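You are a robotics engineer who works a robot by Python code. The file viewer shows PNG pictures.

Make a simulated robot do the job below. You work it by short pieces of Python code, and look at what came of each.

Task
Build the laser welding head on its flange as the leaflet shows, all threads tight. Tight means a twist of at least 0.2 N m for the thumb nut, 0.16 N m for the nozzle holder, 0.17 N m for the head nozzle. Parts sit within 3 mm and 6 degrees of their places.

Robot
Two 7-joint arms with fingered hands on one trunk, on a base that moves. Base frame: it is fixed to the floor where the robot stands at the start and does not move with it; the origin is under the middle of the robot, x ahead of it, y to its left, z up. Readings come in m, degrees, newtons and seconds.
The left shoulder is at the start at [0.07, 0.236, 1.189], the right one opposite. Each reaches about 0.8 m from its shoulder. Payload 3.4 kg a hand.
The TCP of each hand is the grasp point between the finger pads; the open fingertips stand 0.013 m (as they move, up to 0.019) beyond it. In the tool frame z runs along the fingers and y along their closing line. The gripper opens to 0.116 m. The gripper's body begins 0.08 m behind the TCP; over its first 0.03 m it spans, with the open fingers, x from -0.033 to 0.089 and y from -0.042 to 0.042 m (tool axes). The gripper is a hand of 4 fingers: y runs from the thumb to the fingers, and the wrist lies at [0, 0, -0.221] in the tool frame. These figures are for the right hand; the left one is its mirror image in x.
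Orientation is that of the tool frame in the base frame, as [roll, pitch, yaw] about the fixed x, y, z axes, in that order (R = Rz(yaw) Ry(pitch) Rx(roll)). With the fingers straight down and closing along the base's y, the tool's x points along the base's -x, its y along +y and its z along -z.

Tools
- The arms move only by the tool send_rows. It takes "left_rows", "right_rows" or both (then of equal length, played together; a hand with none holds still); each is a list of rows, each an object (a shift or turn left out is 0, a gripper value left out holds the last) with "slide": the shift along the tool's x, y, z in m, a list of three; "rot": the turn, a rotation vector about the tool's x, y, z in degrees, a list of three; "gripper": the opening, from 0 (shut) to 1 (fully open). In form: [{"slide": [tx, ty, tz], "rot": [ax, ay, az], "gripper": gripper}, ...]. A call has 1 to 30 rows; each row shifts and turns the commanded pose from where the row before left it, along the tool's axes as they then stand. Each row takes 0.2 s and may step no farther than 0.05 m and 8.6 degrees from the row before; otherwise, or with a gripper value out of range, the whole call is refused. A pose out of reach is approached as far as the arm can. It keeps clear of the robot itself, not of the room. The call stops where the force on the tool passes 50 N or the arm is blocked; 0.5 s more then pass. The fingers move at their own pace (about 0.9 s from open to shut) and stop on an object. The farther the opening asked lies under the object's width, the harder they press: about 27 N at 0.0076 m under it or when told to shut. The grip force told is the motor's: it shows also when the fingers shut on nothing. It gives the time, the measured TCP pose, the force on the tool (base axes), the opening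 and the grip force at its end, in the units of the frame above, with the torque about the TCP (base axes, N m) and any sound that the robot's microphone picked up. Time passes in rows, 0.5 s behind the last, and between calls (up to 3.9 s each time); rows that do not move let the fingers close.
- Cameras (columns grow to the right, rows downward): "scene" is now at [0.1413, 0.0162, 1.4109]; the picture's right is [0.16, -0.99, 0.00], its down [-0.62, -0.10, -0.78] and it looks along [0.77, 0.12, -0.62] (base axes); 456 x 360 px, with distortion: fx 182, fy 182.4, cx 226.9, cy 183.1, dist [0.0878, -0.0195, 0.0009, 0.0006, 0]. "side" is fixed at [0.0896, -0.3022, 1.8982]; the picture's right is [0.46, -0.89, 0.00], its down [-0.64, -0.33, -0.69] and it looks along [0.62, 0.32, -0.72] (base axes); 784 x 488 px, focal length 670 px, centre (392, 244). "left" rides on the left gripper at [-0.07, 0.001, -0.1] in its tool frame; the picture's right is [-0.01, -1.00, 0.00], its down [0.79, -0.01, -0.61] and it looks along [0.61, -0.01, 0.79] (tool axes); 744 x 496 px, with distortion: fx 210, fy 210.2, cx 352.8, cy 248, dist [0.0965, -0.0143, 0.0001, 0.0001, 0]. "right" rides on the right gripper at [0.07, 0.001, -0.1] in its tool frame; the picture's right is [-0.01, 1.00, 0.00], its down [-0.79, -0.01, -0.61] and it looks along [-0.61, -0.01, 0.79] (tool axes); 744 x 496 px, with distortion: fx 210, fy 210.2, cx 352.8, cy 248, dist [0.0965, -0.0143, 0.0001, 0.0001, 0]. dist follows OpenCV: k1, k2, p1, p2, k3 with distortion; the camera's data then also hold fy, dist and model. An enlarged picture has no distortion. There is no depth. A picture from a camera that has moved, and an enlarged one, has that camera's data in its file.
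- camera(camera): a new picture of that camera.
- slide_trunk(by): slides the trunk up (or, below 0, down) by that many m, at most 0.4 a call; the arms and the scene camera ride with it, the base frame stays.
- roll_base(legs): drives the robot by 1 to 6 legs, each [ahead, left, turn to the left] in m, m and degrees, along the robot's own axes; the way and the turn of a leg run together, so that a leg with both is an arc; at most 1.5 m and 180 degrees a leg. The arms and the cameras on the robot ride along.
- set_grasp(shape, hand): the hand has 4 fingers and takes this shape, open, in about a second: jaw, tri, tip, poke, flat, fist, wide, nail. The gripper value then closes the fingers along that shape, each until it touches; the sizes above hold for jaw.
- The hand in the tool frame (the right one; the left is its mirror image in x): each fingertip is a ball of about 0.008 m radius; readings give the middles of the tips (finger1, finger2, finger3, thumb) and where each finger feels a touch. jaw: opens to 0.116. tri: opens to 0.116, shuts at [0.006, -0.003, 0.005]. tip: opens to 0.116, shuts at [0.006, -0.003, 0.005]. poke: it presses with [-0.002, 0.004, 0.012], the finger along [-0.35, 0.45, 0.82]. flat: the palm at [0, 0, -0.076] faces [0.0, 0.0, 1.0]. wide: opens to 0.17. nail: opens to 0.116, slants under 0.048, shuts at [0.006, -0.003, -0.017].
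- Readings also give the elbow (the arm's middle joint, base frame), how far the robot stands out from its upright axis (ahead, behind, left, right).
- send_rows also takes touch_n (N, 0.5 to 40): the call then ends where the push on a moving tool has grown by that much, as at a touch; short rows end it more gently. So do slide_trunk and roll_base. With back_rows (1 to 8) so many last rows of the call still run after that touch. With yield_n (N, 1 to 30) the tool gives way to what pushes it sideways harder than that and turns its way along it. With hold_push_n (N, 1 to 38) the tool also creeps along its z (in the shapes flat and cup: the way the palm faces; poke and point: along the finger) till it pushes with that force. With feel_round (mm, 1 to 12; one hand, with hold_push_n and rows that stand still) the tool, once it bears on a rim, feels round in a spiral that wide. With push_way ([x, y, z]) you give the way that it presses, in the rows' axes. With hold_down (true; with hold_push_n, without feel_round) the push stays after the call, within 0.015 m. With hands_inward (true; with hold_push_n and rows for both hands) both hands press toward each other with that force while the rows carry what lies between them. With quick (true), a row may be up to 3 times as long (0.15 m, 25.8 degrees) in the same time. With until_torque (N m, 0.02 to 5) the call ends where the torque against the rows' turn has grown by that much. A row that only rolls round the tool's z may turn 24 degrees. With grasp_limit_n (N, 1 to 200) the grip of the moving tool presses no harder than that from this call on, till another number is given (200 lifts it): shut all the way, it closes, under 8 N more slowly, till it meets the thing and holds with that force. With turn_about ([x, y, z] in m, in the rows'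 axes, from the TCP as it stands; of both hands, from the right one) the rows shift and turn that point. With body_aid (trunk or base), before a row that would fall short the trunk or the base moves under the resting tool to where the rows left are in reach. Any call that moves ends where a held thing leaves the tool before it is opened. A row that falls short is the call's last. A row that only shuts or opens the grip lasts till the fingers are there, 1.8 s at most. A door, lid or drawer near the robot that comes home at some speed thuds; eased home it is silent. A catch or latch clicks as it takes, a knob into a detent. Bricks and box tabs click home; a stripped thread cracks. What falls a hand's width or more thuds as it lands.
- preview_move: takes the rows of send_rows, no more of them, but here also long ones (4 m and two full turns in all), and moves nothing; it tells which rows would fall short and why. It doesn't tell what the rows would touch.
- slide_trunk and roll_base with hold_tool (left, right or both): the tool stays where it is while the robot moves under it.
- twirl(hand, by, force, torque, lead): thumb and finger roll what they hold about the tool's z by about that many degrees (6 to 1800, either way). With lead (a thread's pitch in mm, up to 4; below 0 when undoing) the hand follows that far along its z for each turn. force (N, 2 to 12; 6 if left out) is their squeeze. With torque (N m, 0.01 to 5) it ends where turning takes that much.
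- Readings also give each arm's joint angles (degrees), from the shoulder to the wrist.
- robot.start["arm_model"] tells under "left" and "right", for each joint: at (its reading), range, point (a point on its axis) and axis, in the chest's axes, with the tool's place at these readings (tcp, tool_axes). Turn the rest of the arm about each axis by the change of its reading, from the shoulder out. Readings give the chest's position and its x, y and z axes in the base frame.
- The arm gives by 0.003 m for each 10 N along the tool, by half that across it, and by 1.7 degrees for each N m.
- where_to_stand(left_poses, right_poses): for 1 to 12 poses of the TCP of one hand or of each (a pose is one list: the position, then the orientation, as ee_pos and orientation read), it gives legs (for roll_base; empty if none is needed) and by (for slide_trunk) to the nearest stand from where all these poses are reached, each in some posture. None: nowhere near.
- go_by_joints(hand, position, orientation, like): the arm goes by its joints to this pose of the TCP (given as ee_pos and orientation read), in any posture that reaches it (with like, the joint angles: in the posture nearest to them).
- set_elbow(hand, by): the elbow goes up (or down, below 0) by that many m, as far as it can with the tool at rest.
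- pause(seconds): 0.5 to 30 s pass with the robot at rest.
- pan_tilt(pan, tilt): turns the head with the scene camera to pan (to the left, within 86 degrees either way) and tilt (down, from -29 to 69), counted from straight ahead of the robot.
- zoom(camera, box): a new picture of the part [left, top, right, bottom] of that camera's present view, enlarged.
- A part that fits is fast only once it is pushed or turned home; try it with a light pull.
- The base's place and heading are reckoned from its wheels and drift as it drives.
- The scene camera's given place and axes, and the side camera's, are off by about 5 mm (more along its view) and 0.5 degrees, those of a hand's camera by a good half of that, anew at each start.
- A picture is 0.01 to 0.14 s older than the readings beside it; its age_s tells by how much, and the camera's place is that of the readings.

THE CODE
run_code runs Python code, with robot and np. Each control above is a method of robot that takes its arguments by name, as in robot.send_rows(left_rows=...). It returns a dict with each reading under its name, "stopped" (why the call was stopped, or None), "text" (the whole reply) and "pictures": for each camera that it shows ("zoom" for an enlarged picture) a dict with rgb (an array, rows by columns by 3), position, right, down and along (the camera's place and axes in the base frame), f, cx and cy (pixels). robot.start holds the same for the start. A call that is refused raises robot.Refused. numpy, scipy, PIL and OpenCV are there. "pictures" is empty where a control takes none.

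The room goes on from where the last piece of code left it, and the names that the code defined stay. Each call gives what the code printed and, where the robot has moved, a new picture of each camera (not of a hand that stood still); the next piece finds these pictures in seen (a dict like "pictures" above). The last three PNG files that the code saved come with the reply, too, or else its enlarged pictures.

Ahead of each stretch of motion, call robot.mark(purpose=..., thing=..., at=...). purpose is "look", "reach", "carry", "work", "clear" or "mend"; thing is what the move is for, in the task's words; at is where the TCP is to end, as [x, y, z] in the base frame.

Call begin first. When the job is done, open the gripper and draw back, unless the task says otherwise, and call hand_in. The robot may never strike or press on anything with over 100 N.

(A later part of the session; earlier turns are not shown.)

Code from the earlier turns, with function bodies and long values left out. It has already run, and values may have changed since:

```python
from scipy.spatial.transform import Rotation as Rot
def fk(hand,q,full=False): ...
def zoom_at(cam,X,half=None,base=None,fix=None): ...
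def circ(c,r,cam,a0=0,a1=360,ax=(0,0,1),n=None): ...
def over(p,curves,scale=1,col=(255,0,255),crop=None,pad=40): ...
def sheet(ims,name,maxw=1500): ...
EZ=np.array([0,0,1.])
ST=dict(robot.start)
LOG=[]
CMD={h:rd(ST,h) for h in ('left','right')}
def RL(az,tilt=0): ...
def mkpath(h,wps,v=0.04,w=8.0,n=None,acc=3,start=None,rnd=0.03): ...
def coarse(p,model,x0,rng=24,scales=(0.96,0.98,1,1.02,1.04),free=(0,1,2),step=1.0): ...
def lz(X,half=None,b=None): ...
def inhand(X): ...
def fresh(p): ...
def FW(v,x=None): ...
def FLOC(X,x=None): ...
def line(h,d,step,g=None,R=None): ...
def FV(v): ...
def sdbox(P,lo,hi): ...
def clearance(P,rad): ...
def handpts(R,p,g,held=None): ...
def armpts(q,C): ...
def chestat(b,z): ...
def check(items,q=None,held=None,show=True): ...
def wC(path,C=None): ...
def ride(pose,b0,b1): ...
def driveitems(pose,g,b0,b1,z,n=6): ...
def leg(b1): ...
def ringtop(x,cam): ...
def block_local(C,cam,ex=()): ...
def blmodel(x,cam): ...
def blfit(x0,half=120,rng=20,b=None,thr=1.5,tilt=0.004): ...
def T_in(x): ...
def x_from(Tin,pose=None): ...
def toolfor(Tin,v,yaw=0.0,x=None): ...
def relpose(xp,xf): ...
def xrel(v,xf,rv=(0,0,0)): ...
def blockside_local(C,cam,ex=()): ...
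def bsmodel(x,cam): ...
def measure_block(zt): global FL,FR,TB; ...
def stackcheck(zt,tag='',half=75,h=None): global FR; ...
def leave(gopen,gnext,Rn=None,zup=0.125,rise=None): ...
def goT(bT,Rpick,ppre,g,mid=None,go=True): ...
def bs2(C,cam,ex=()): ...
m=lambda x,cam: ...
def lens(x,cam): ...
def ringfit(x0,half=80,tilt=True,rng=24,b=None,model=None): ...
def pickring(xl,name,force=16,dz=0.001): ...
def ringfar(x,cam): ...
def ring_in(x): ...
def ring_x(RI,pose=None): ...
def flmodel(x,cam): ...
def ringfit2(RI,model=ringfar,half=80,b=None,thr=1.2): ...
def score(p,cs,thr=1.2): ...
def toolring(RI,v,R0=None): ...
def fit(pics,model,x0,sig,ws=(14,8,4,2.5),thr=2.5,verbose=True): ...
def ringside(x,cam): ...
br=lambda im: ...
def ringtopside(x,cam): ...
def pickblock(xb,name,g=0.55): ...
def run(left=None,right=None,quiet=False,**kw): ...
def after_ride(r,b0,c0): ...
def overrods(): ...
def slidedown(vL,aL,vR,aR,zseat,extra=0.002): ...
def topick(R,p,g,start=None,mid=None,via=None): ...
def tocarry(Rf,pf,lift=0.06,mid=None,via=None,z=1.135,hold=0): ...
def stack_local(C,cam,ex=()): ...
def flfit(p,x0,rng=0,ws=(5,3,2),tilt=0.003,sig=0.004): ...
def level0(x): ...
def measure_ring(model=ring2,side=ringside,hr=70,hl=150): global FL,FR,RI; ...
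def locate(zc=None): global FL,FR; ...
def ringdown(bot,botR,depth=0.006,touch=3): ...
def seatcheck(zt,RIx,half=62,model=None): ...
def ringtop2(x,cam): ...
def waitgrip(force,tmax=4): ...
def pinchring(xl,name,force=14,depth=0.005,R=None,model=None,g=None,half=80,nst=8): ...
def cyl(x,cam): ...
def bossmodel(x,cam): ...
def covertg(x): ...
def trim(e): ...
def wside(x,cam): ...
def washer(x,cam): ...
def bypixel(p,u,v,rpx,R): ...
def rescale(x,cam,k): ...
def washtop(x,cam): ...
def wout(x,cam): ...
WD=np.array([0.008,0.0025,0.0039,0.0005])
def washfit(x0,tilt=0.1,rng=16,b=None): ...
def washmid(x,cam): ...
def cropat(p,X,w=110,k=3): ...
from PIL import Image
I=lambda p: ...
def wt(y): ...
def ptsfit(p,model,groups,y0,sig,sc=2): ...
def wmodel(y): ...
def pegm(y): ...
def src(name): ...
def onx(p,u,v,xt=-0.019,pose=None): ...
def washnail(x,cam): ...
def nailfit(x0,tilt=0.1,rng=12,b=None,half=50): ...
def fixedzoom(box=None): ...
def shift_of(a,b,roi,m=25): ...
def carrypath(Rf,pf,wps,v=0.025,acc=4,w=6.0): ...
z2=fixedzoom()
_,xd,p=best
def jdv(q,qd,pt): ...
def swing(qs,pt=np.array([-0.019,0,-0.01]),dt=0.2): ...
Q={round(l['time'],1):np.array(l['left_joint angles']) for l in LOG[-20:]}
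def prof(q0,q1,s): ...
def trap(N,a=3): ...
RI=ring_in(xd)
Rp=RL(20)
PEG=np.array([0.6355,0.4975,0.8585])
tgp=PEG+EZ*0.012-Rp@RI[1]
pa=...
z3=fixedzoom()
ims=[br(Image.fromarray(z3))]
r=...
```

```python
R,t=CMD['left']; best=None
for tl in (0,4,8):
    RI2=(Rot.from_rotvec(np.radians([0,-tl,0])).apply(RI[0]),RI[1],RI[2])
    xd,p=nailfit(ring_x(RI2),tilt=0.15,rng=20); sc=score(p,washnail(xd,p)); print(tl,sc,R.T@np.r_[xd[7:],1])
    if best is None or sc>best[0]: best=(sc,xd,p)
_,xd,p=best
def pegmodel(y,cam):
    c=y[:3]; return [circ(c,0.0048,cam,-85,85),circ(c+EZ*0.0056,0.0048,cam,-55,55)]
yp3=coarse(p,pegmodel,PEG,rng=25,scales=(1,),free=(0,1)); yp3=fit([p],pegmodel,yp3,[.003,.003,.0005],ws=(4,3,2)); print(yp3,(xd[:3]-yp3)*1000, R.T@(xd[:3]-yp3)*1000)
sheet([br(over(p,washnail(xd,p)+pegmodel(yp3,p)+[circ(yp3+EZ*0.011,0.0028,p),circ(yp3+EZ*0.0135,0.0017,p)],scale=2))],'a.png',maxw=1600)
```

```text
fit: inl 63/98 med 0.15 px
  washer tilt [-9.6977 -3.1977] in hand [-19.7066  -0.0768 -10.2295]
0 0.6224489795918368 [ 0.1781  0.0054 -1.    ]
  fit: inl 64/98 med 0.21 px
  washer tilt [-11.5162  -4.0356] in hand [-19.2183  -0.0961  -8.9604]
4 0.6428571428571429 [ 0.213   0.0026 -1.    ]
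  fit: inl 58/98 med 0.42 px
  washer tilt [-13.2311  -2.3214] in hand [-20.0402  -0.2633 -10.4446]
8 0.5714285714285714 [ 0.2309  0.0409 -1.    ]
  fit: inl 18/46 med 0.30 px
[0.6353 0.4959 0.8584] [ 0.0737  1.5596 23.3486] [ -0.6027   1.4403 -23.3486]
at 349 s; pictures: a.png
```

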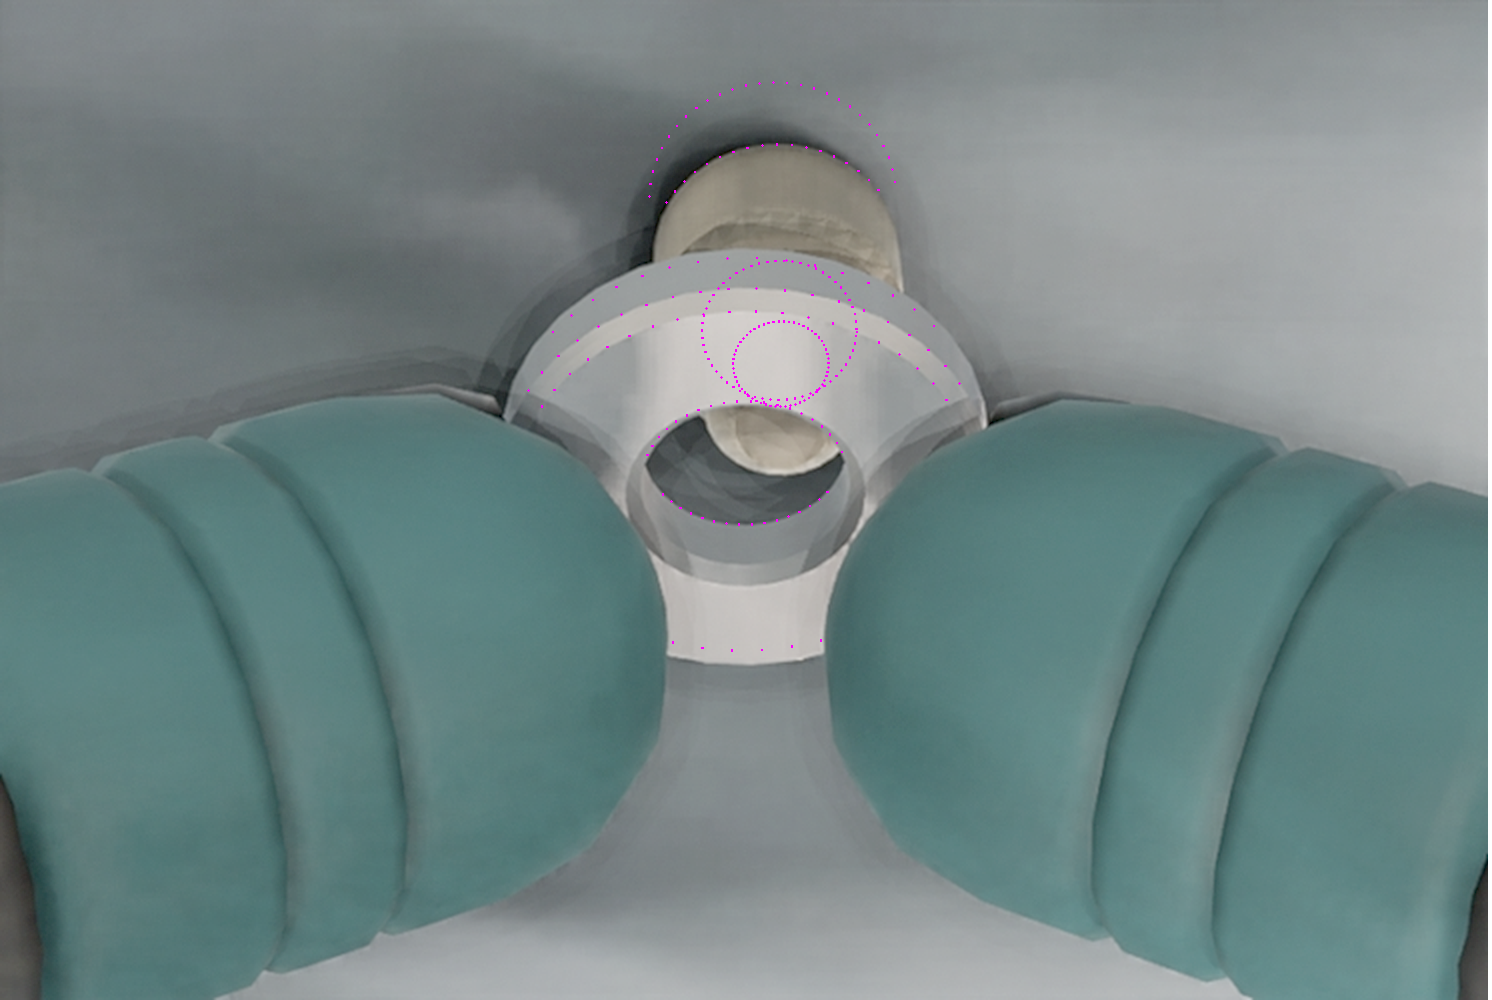

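```python
p2=p
G2=[(0,[(654,250),(662,212),(690,175),(730,151),(780,143),(830,155),(870,185),(895,235)]),(1,[(730,218),(780,209),(830,220),(870,248)])]
yp3=ptsfit(p2,pegm,G2,np.r_[PEG,0.0048,0.0056,0.0026],[.005,.005,.0007,.00005,.0002,.0002]); print(yp3)
xe=rescale(xd,p,0.985); xe[3:7]=WD; ax=np.r_[xe[7:],1]; ax/=np.linalg.norm(ax); cm=xe[:3]-ax*0.00125
print(R.T@(cm-yp3[:3])*1000, inhand(xe[:3])*1000)
sheet([br(over(p,washnail(xe,p)+pegmodel(yp3,p)+[circ(yp3[:3]+EZ*0.0095,0.0028,p),circ(yp3[:3]+EZ*0.012,0.0017,p)],scale=2))],'a.png',maxw=1600)
```

```text
rms 0.49624321465966476
[0.6331 0.4949 0.8586 0.0048 0.0058 0.0026]
[ -4.0419   1.5664 -23.3278] [-20.01    -0.0601 -10.3125]
at 349 s; pictures: a.png
```

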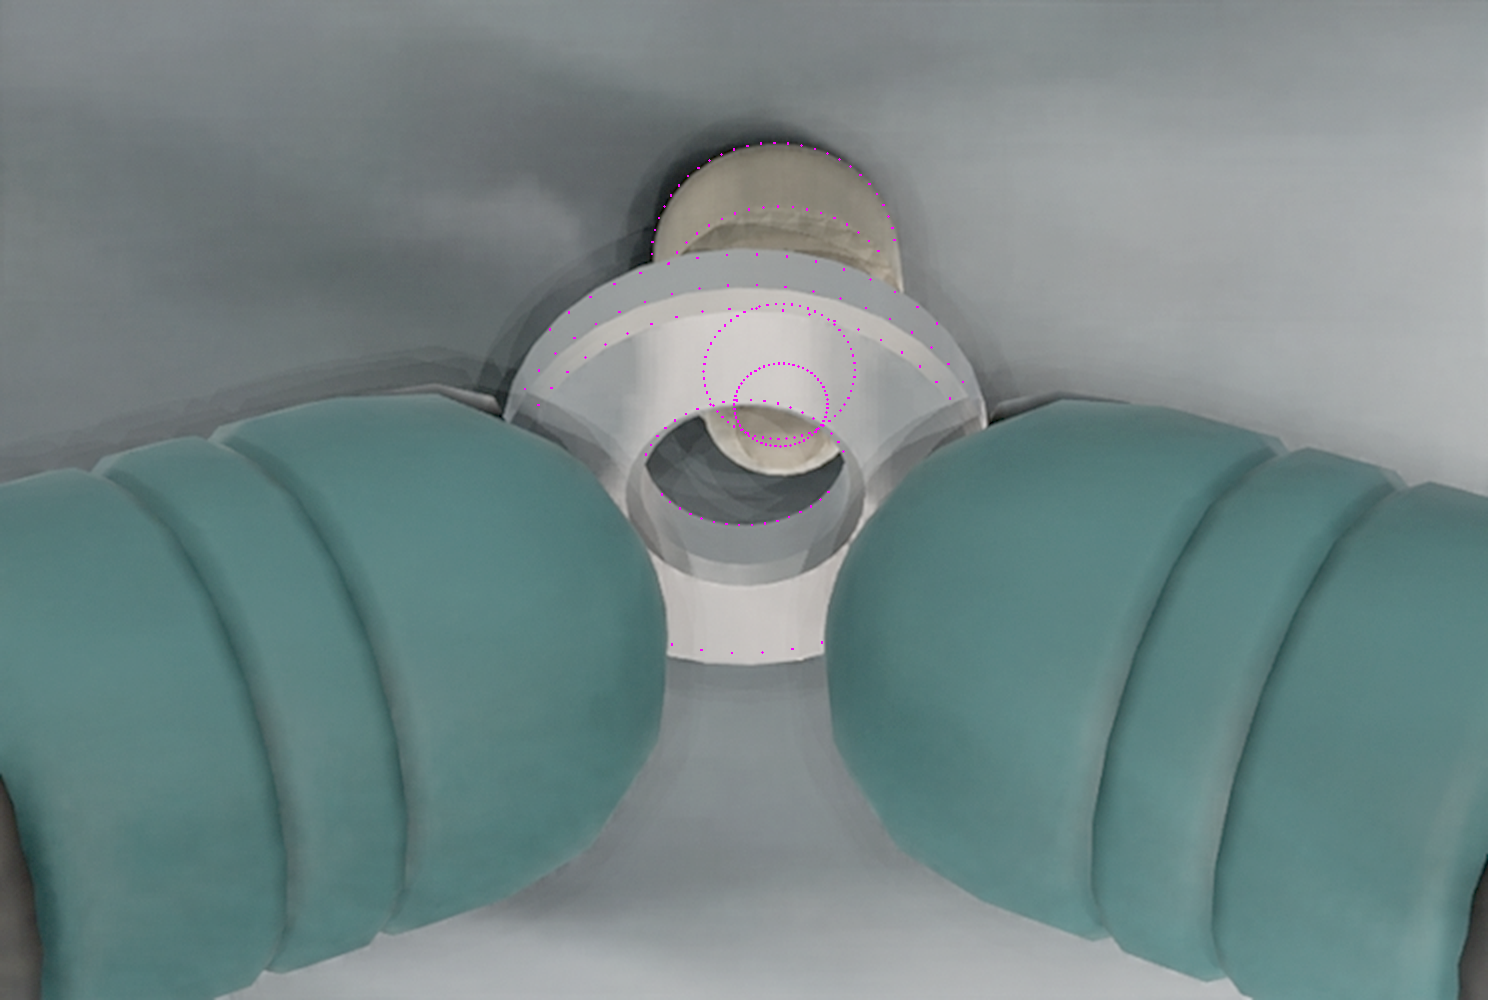

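```python
RI=ring_in(xe); R,t=CMD['left']
d=R@np.array([0.0031,-0.0013,0.0055])
r=run(left=mkpath('left',[(R,t+d)],n=4)); print(r.get('left_touch'))
R,t=CMD['left']; p2=lz(ring_x(RI)[:3]-EZ*0.003,half=40)
xe=ring_x(RI)
sheet([br(over(p2,washnail(xe,p2)+pegmodel(yp3,p2)+[circ(yp3[:3]+EZ*0.012,0.0028,p2),circ(yp3[:3]+EZ*0.014,0.0017,p2)],scale=2))],'a.png',maxw=1600)
```

```text
t 350.3 stopped None
  left [0.6174 0.4879 0.8644] err [ 2.6 -0.7 -2.9] [ 0.09  0.35 -0.4 ] F [-0.1, 1.0, -0.7] T [0.02, -0.04, 0.01] gap 0.0027 5.0 
   q [56.5, 121.6, -103.5, 113.6, -89.8, 44.8, -50.4] elb [0.4063, 0.5327, 1.299] chest z 1.2415
  > left joints allow a turn about the tool's z of: [120.0, -220.0]
[[-0.0221, 0.0074, -0.0087], None, None, [-0.0227, -0.0071, -0.0092]]
at 350 s; pictures: scene, left, side, a.png
```

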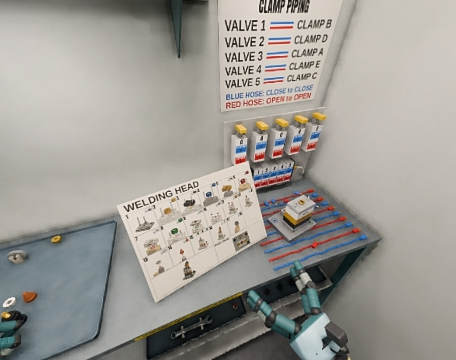

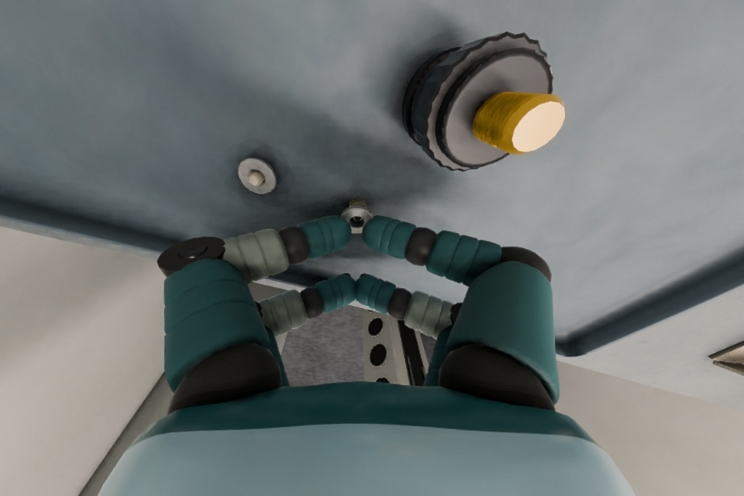

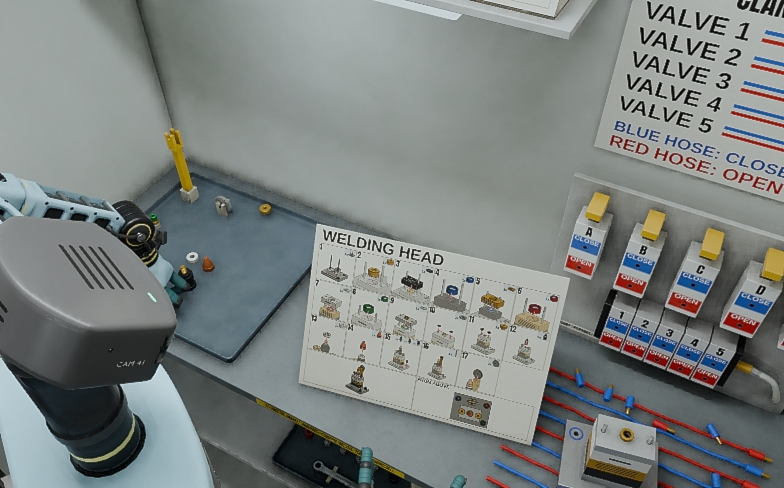

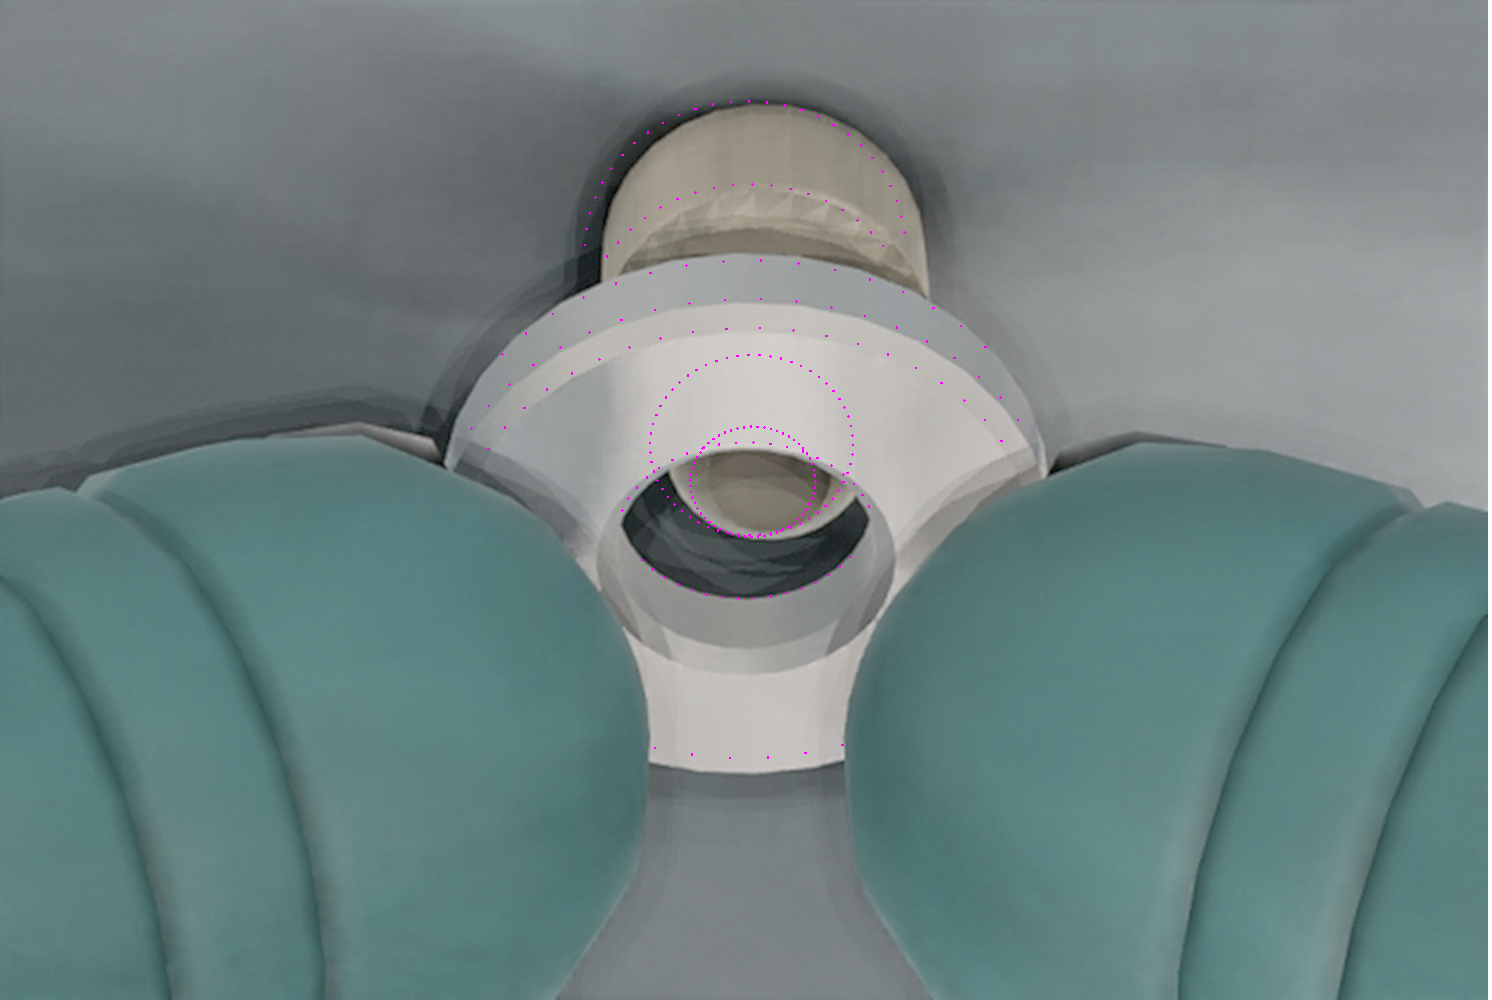

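```python
R,t=CMD['left']; d=R@np.array([0.0003,-0.0004,0])
r=run(left=[(R,t+d-EZ*z,0.0) for z in (0.0008,0.002,0.0035,0.005,0.0062,0.007)],touch_n=3); print(r.get('left_touch'))
R,t=CMD['left']; p2=lz(ring_x(RI)[:3],half=40); ims=[br(I(p2))]
if not r['stopped']:
    r=run(left=[(R,t,0.07),(R,t-EZ*0.001,0.13),(R,t-EZ*0.002,0.15)]); print(r['left_fingertips'],r.get('left_touch'))
    xw,p=washfit(np.r_[yp3[:2],yp3[2]+0.0085,WD,0,0],tilt=0.01,rng=20); ims.append(br(over(p,washmid(xw,p))))
sheet(ims,'a.png',maxw=1600)
```

```text
t 351.9 stopped None
  left [0.6163 0.4889 0.8573] err [ 1.6  0.7 -3. ] [ 0.09  0.35 -0.4 ] F [-0.8, -0.6, -0.2] T [-0.03, 0.01, -0.01] gap 0.0027 5.4 
   q [56.3, 120.6, -104.3, 113.0, -90.2, 43.7, -50.0] elb [0.4127, 0.5314, 1.3016] chest z 1.2415
  > left joints allow a turn about the tool's z of: [120.0, -220.0]
[[-0.023, 0.0069, -0.0088], None, None, [-0.0232, -0.0081, -0.0088]]
t 353.4 stopped None
  left [0.6177 0.4889 0.8542] err [ 3.   0.7 -4.1] [ 0.12  0.26 -0.2 ] F [0.5, 0.3, -1.0] T [-0.04, -0.01, 0.01] gap 0.0167 0.0 
   q [56.2, 120.2, -104.7, 112.7, -90.4, 43.3, -49.8] elb [0.4128, 0.5338, 1.295] chest z 1.2415
  > left joints allow a turn about the tool's z of: [120.0, -220.0]
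[[-0.02, 0.0169, -0.0167], [0.0194, 0.0153, -0.0175], [0.0185, -0.0162, -0.0171], [-0.0191, -0.017, -0.0169]] None
  fit: inl 88/94 med 0.16 px
  washer tilt [0.5202 0.476 ] in hand [-20.1572  -0.3181 -10.3545]
at 353 s; pictures: scene, left, side, a.png
```

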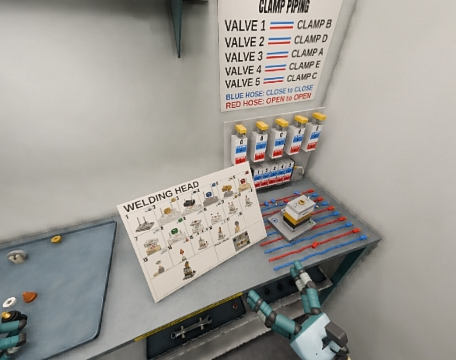

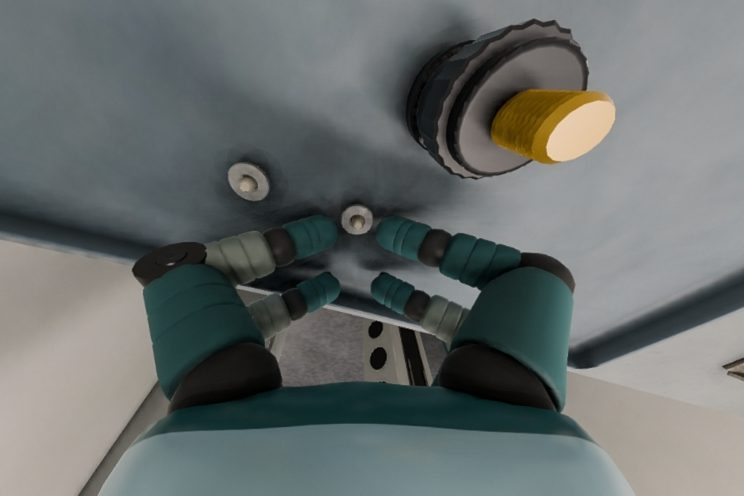

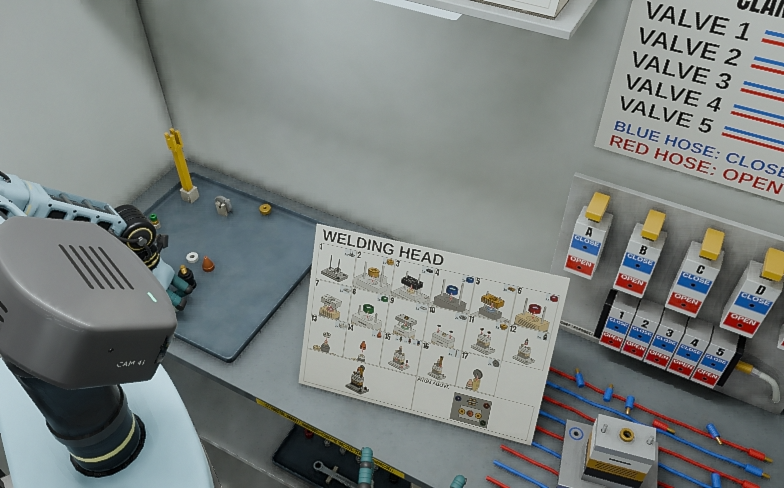

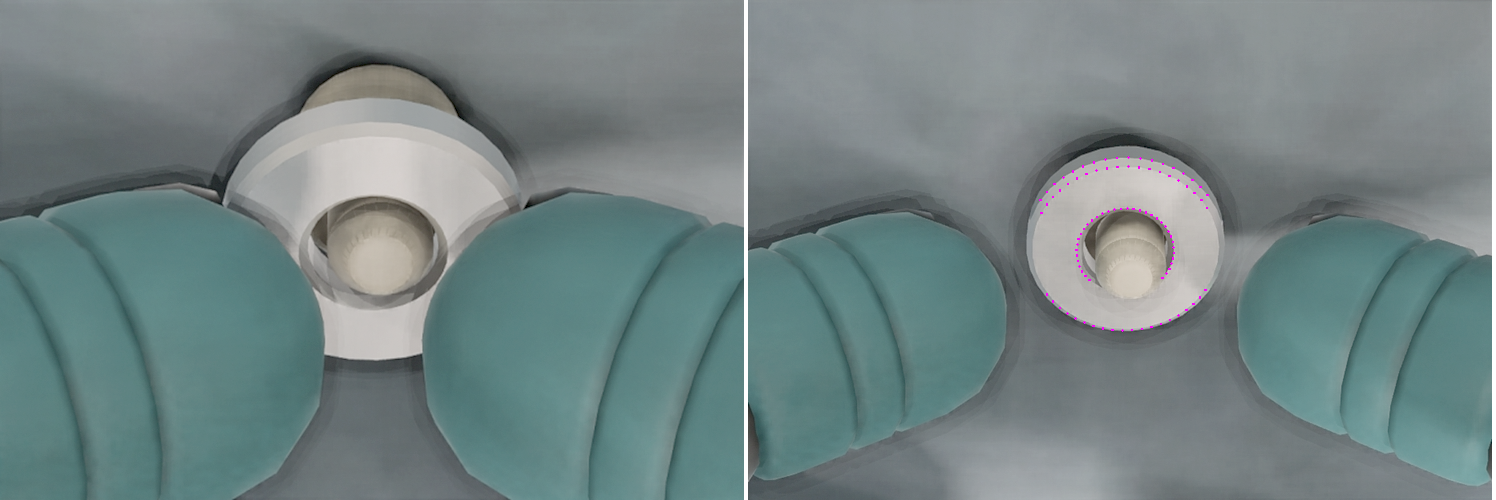

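```python
R,t=CMD['left']
tg=xw[:3]-R@np.array([-0.0193,0.0003,-0.0157]); print(R.T@(tg-t)*1000)
robot.mark(purpose='mend',thing='first washer (step 10)',at=[float(a) for a in tg])
r=run(left=mkpath('left',[(R,tg)],n=3),quiet=True); print(r['left_force'],r.get('left_touch'))
xw,p=washfit(xw,tilt=0.01,rng=20); ims=[br(over(p,washmid(xw,p)))]
e=inhand(xw[:3])-np.array([-0.0193,0.0003,-0.0157])
if np.abs(e).max()<0.0015:
    R,t=CMD['left']; t2=t+R@e*0.7
    r=run(left=[(R,t2,0.0)]*9,grasp_limit_n=7); waitgrip(7)
    z0=fixedzoom(); ims.append(br(Image.fromarray(z0))); xa,p=nailfit(xw); ims.append(br(over(p,washnail(xa,p))))
sheet(ims,'a.png',maxw=1600)
```

```text
[-0.8572 -0.6181  5.3455]
[-0.7, 0.7, 0.2] None
  fit: inl 87/94 med 0.14 px
  washer tilt [0.6406 0.7522] in hand [-19.9086   0.0555 -15.3086]
t 356.4 stopped None
  left [0.6177 0.4882 0.8507] err [ 1.6  0.3 -2. ] [ 0.15  0.16 -0.2 ] F [-0.3, -0.5, 3.1] T [0.0, -0.08, 0.0] gap 0.0053 5.3 
   q [56.1, 119.1, -105.2, 111.9, -90.6, 42.5, -49.5] elb [0.4205, 0.5314, 1.2989] chest z 1.2415
  > left joints allow a turn about the tool's z of: [120.0, -220.0]
  grip 4.9 waited 4.0 [[-0.0194, 0.0111, -0.0193], [0.0188, 0.0061, -0.0182], [0.019, -0.0053, -0.0177], [-0.0182, -0.0113, -0.0186]] [[-0.0186, 0.0073, -0.0142], None, None, [-0.0189, -0.0071, -0.0139]]
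  fit: inl 61/98 med 0.24 px
  washer tilt [0.7023 0.9276] in hand [-19.1356   0.089  -14.9066]
at 360 s; pictures: scene, left, side, a.png
```

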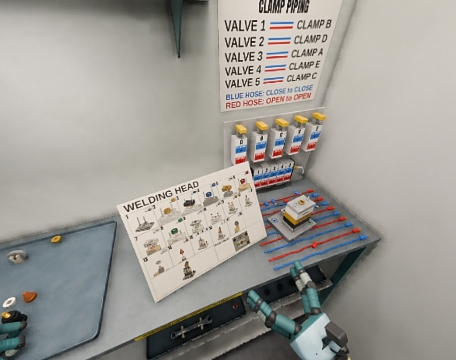

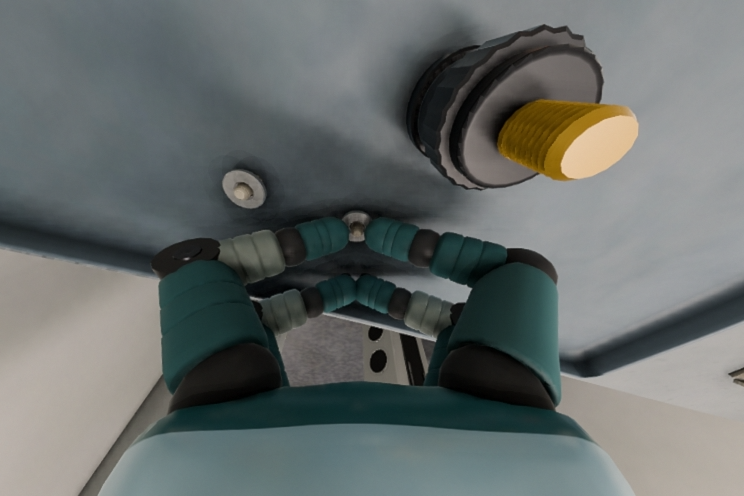

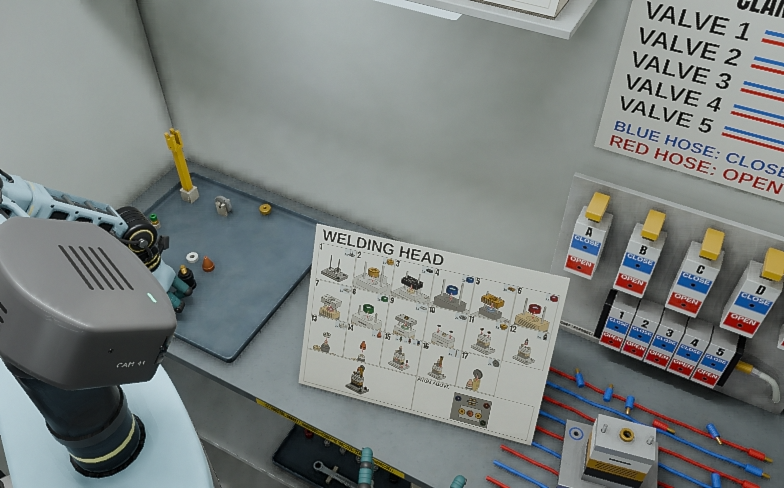

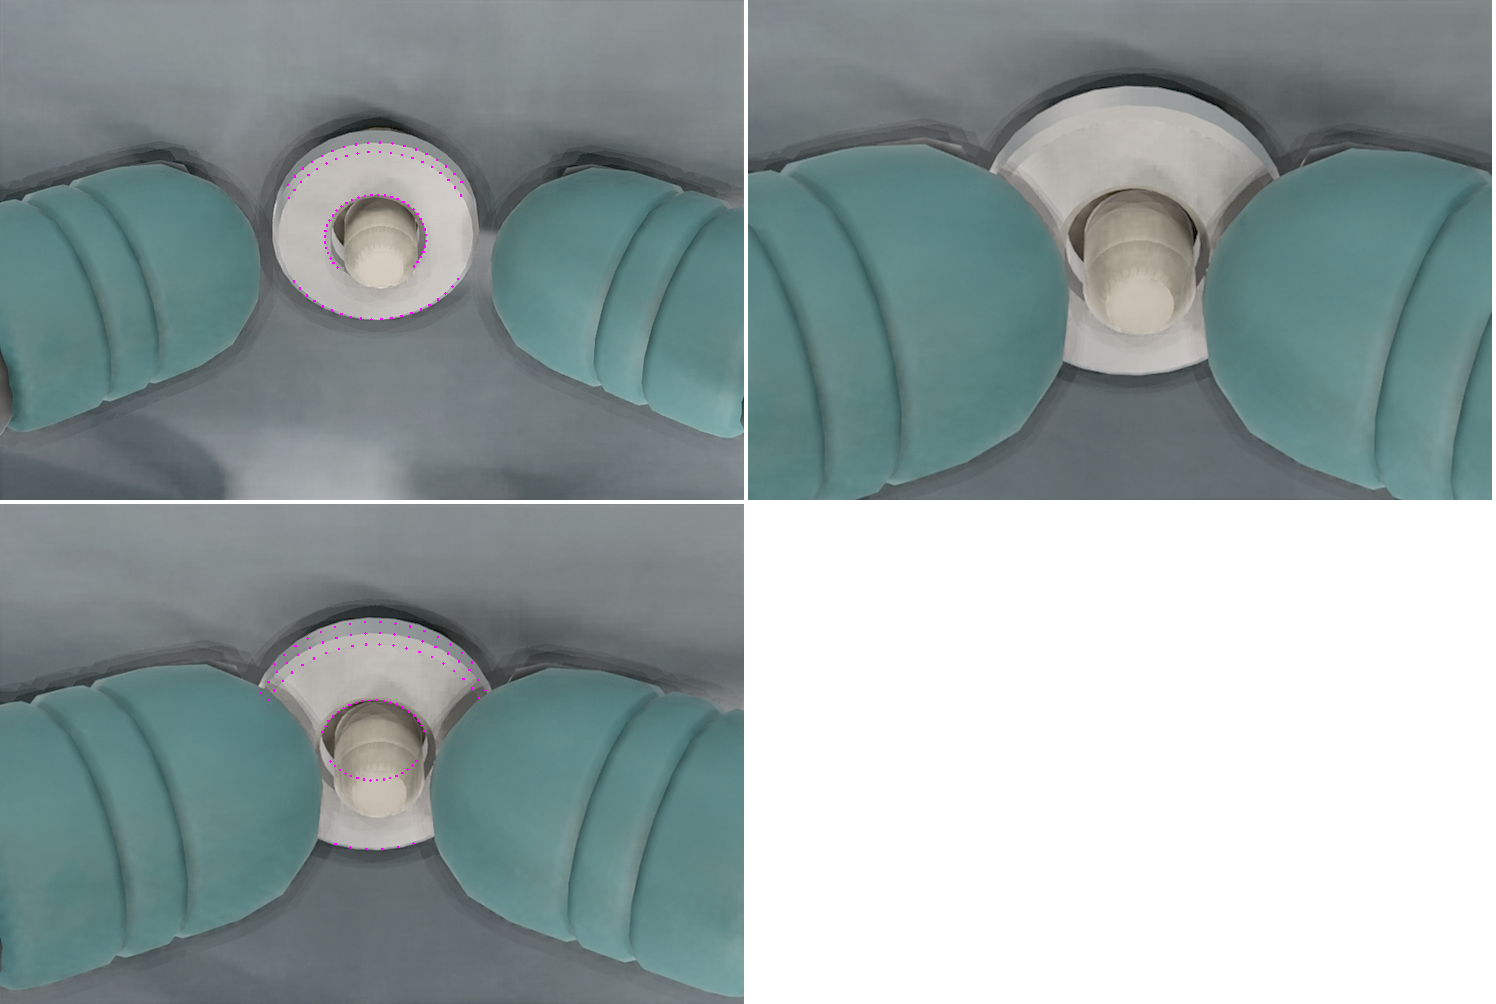

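```python
R,t=CMD['left']
r=run(left=[(R,t-EZ*z,0.0) for z in (0.0008,0.0016,0.002,0.002)],grasp_limit_n=8); print(r['left_fingertips'],r.get('left_touch'))
z1=fixedzoom(); print('washer',shift_of(z0,z1,(290,80,470,230)),'left tip',shift_of(z0,z1,(120,120,300,420)),'right tip',shift_of(z0,z1,(470,150,660,420)))
sheet([br(Image.fromarray(z0)),br(Image.fromarray(z1))],'a.png',maxw=1600)
```

```text
t 361.3 stopped None
  left [0.6175 0.4877 0.8504] err [ 1.4 -0.2 -0.3] [ 0.19  0.07 -0.2 ] F [0.8, 1.1, 5.6] T [0.0, -0.06, 0.05] gap 0.0054 5.3 
   q [56.0, 119.1, -105.3, 112.0, -90.8, 42.3, -49.1] elb [0.4176, 0.5311, 1.2976] chest z 1.2411
  > left joints allow a turn about the tool's z of: [120.0, -220.0]
[[-0.0194, 0.0111, -0.0193], [0.0188, 0.0061, -0.0182], [0.019, -0.0053, -0.0177], [-0.0182, -0.0113, -0.0186]] [[-0.0189, 0.007, -0.0134], None, None, [-0.0186, -0.0068, -0.0143]]
washer (np.int64(-1), np.int64(0), 0.86) left tip (np.int64(-2), np.int64(1), 0.76) right tip (np.int64(-2), np.int64(2), 0.85)
at 361 s; pictures: scene, side, a.png
```

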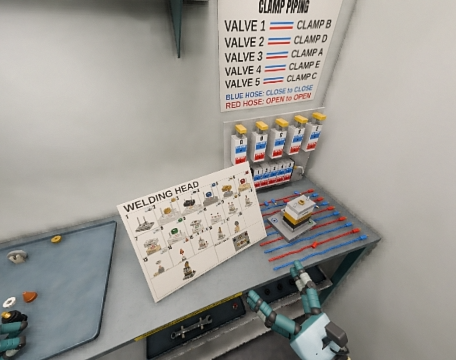

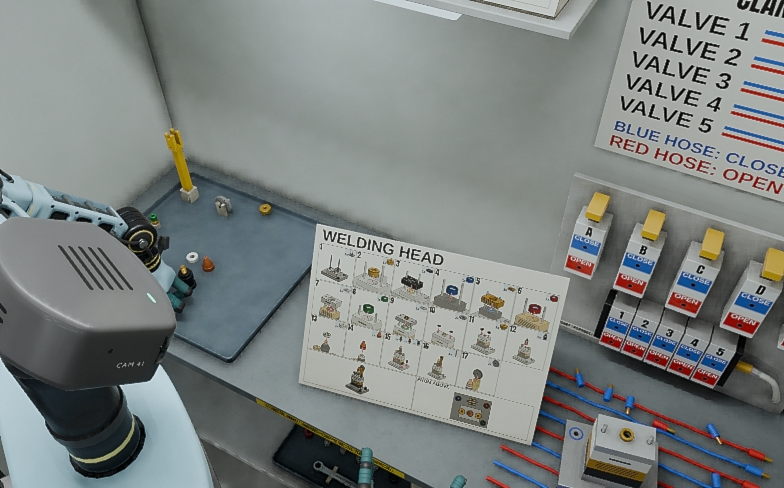

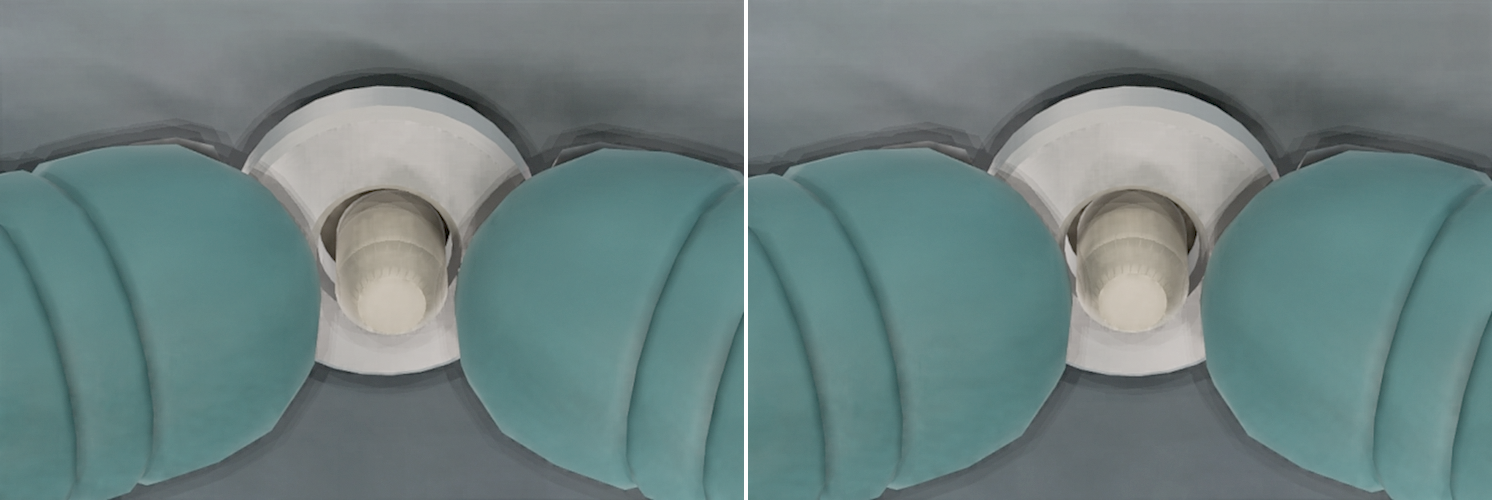

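```python
R,t=CMD['left']
robot.mark(purpose='carry',thing='first washer (step 10)',at=[0.672,-0.433,0.985])
r=run(left=[(R,t+EZ*z,0.0) for z in (0.0015,0.0035,0.006,0.009,0.012,0.015,0.017)]); print(r['left_fingertips'],r.get('left_touch'))
z2=fixedzoom(); print('washer',shift_of(z0,z2,(290,80,470,230),m=45),'left tip',shift_of(z0,z2,(120,120,300,420)),'right tip',shift_of(z0,z2,(470,150,660,420)))
R,t=CMD['left']; xa,p=nailfit(np.r_[t+R@np.array([-0.0192,0,-0.0138]),WD,0,0],rng=20)
pr=zoom_at('right',xa[:3],half=25); q=zoom_at('scene',xa[:3],half=20)
sheet([br(Image.fromarray(z2)),br(over(p,washnail(xa,p))),br(I(pr)),br(I(q))],'a.png',maxw=1600)
```

```text
t 363.3 stopped None
  left [0.6193 0.4888 0.8636] err [ 3.2  0.9 -4.1] [ 0.12  0.26 -0.2 ] F [-1.0, 0.0, 0.1] T [0.03, 0.0, -0.01] gap 0.0033 8.5 
   q [58.3, 121.2, -104.7, 113.3, -90.7, 45.5, -50.1] elb [0.4051, 0.5341, 1.3018] chest z 1.2444
  > left joints allow a turn about the tool's z of: [120.0, -220.0]
[[-0.0185, 0.0119, -0.0178], [0.0188, 0.0061, -0.0182], [0.019, -0.0053, -0.0177], [-0.0184, -0.0102, -0.0179]] [[-0.018, 0.0085, -0.0095], None, None, [-0.0183, -0.0075, -0.0094]]
washer (np.int64(-10), np.int64(-15), 0.53) left tip (np.int64(6), np.int64(-8), 0.53) right tip (np.int64(-22), np.int64(-2), 0.72)
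  fit: inl 57/98 med 0.43 px
  washer tilt [-4.6186 -0.4255] in hand [-20.6864   0.3868 -15.5197]
at 363 s; pictures: scene, left, side, a.png
```

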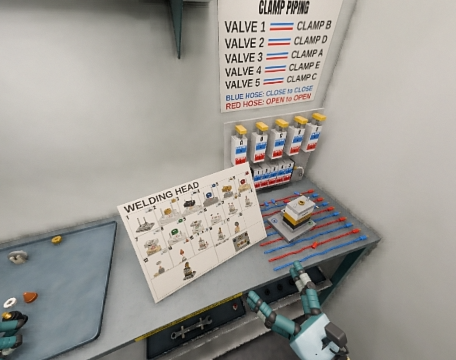

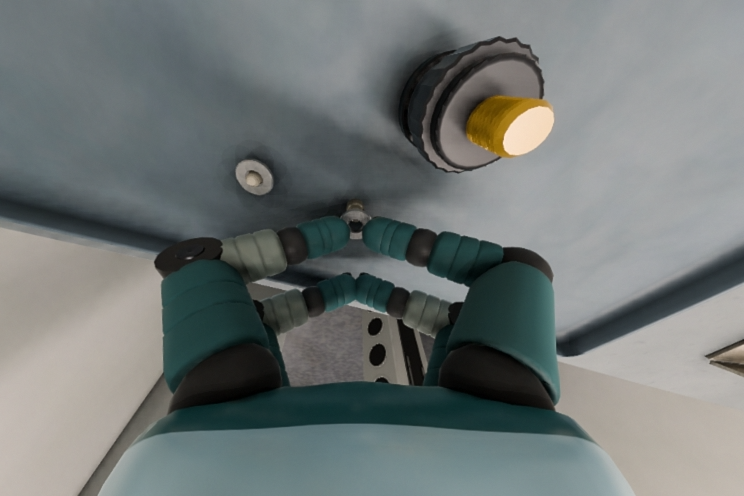

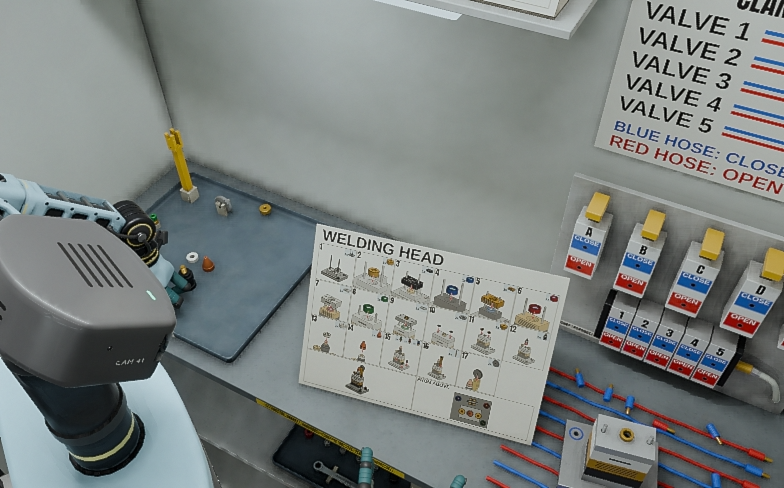

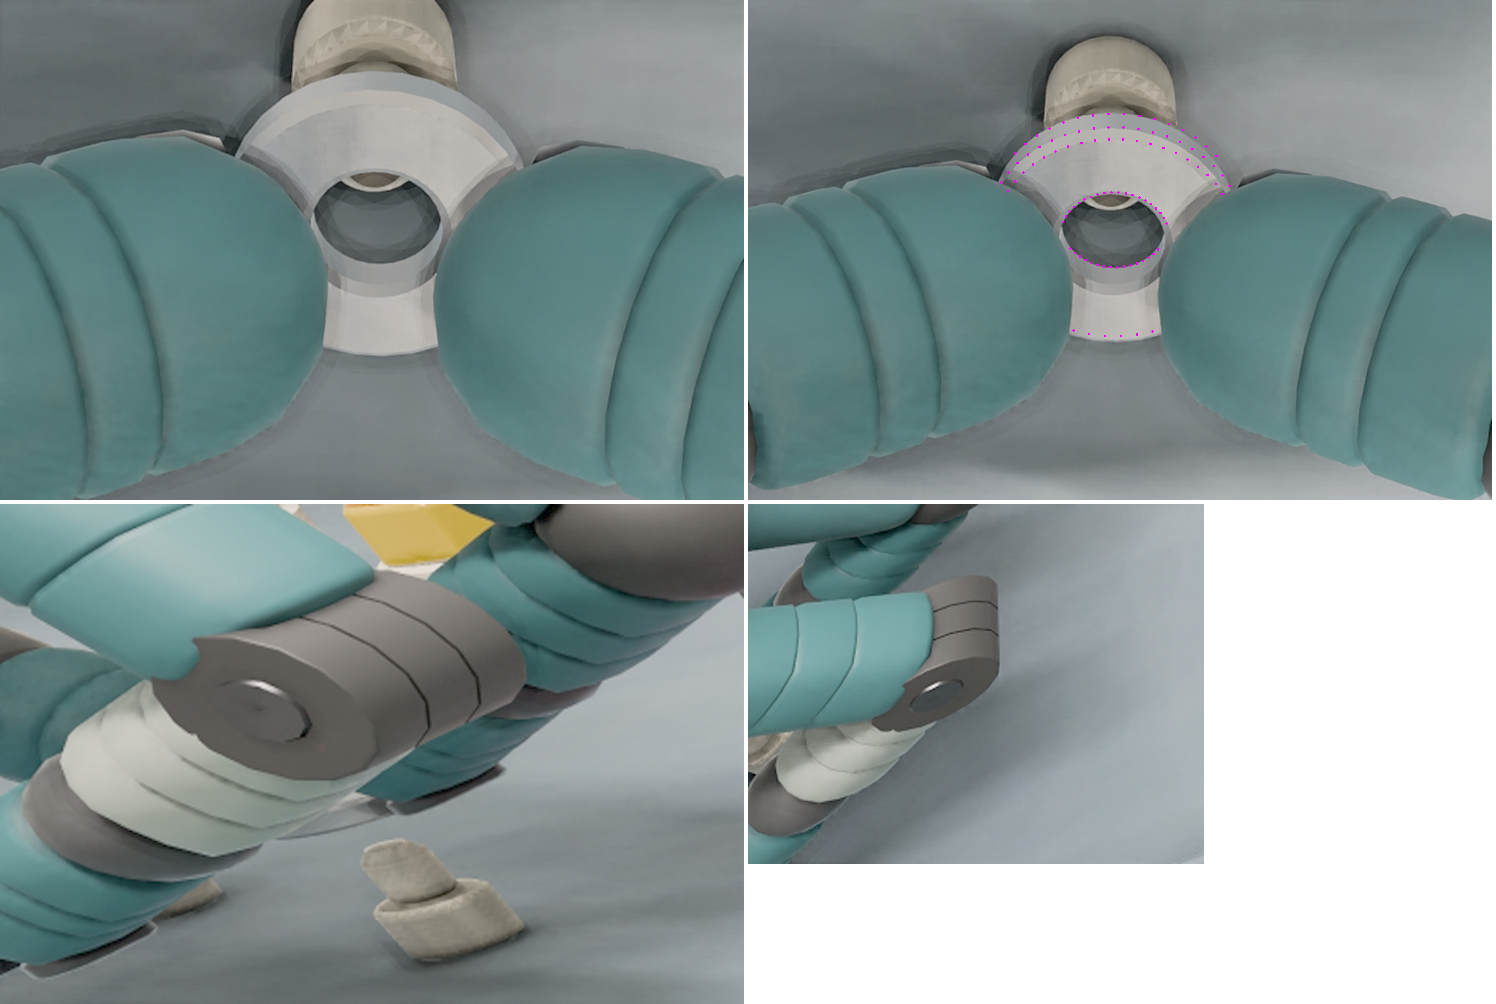

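```python
RI=ring_in(xa); R,t=CMD['left']
pa=mkpath('left',[(R,t+np.array([0,-0.005,0.03])),(RL(30),np.array([0.615,0.36,0.975]))],v=0.014,acc=3,rnd=0.02); print(len(pa))
r=run(left=pa); print(r['left_fingertips'],r.get('left_touch'))
z3=fixedzoom(); print('washer',shift_of(z2,z3,(290,60,470,230),m=45),'left tip',shift_of(z2,z3,(120,120,300,420)),'right tip',shift_of(z2,z3,(470,150,660,420)))
xa=ring_x(RI); pr=zoom_at('right',xa[:3],half=25); q=zoom_at('scene',xa[:3],half=20)
sheet([br(Image.fromarray(z2)),br(Image.fromarray(z3)),br(I(pr)),br(I(q))],'a.png',maxw=1600)
```

```text
16
t 367.0 stopped None
  left [0.6169 0.3585 0.9712] err [ 1.9 -1.5 -3.8] [ 0.52  0.3  -0.3 ] F [-0.2, -0.3, -0.6] T [0.03, -0.01, -0.03] gap 0.0032 8.3 
   q [57.8, 124.9, -79.3, 137.4, -89.9, 66.3, -16.2] elb [0.3972, 0.528, 1.3164] chest z 1.2416
  > left joints allow a turn about the tool's z of: [150.0, -180.0]
[[-0.0185, 0.0119, -0.0178], [0.0188, 0.0061, -0.0182], [0.019, -0.0053, -0.0177], [-0.0184, -0.0102, -0.0179]] [[-0.0175, 0.0078, -0.0097], None, None, [-0.0178, -0.0071, -0.0099]]
washer (np.int64(2), np.int64(-1), 0.31) left tip (np.int64(1), np.int64(0), 0.63) right tip (np.int64(0), np.int64(0), 0.67)
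at 367 s; pictures: scene, left, side, a.png
```

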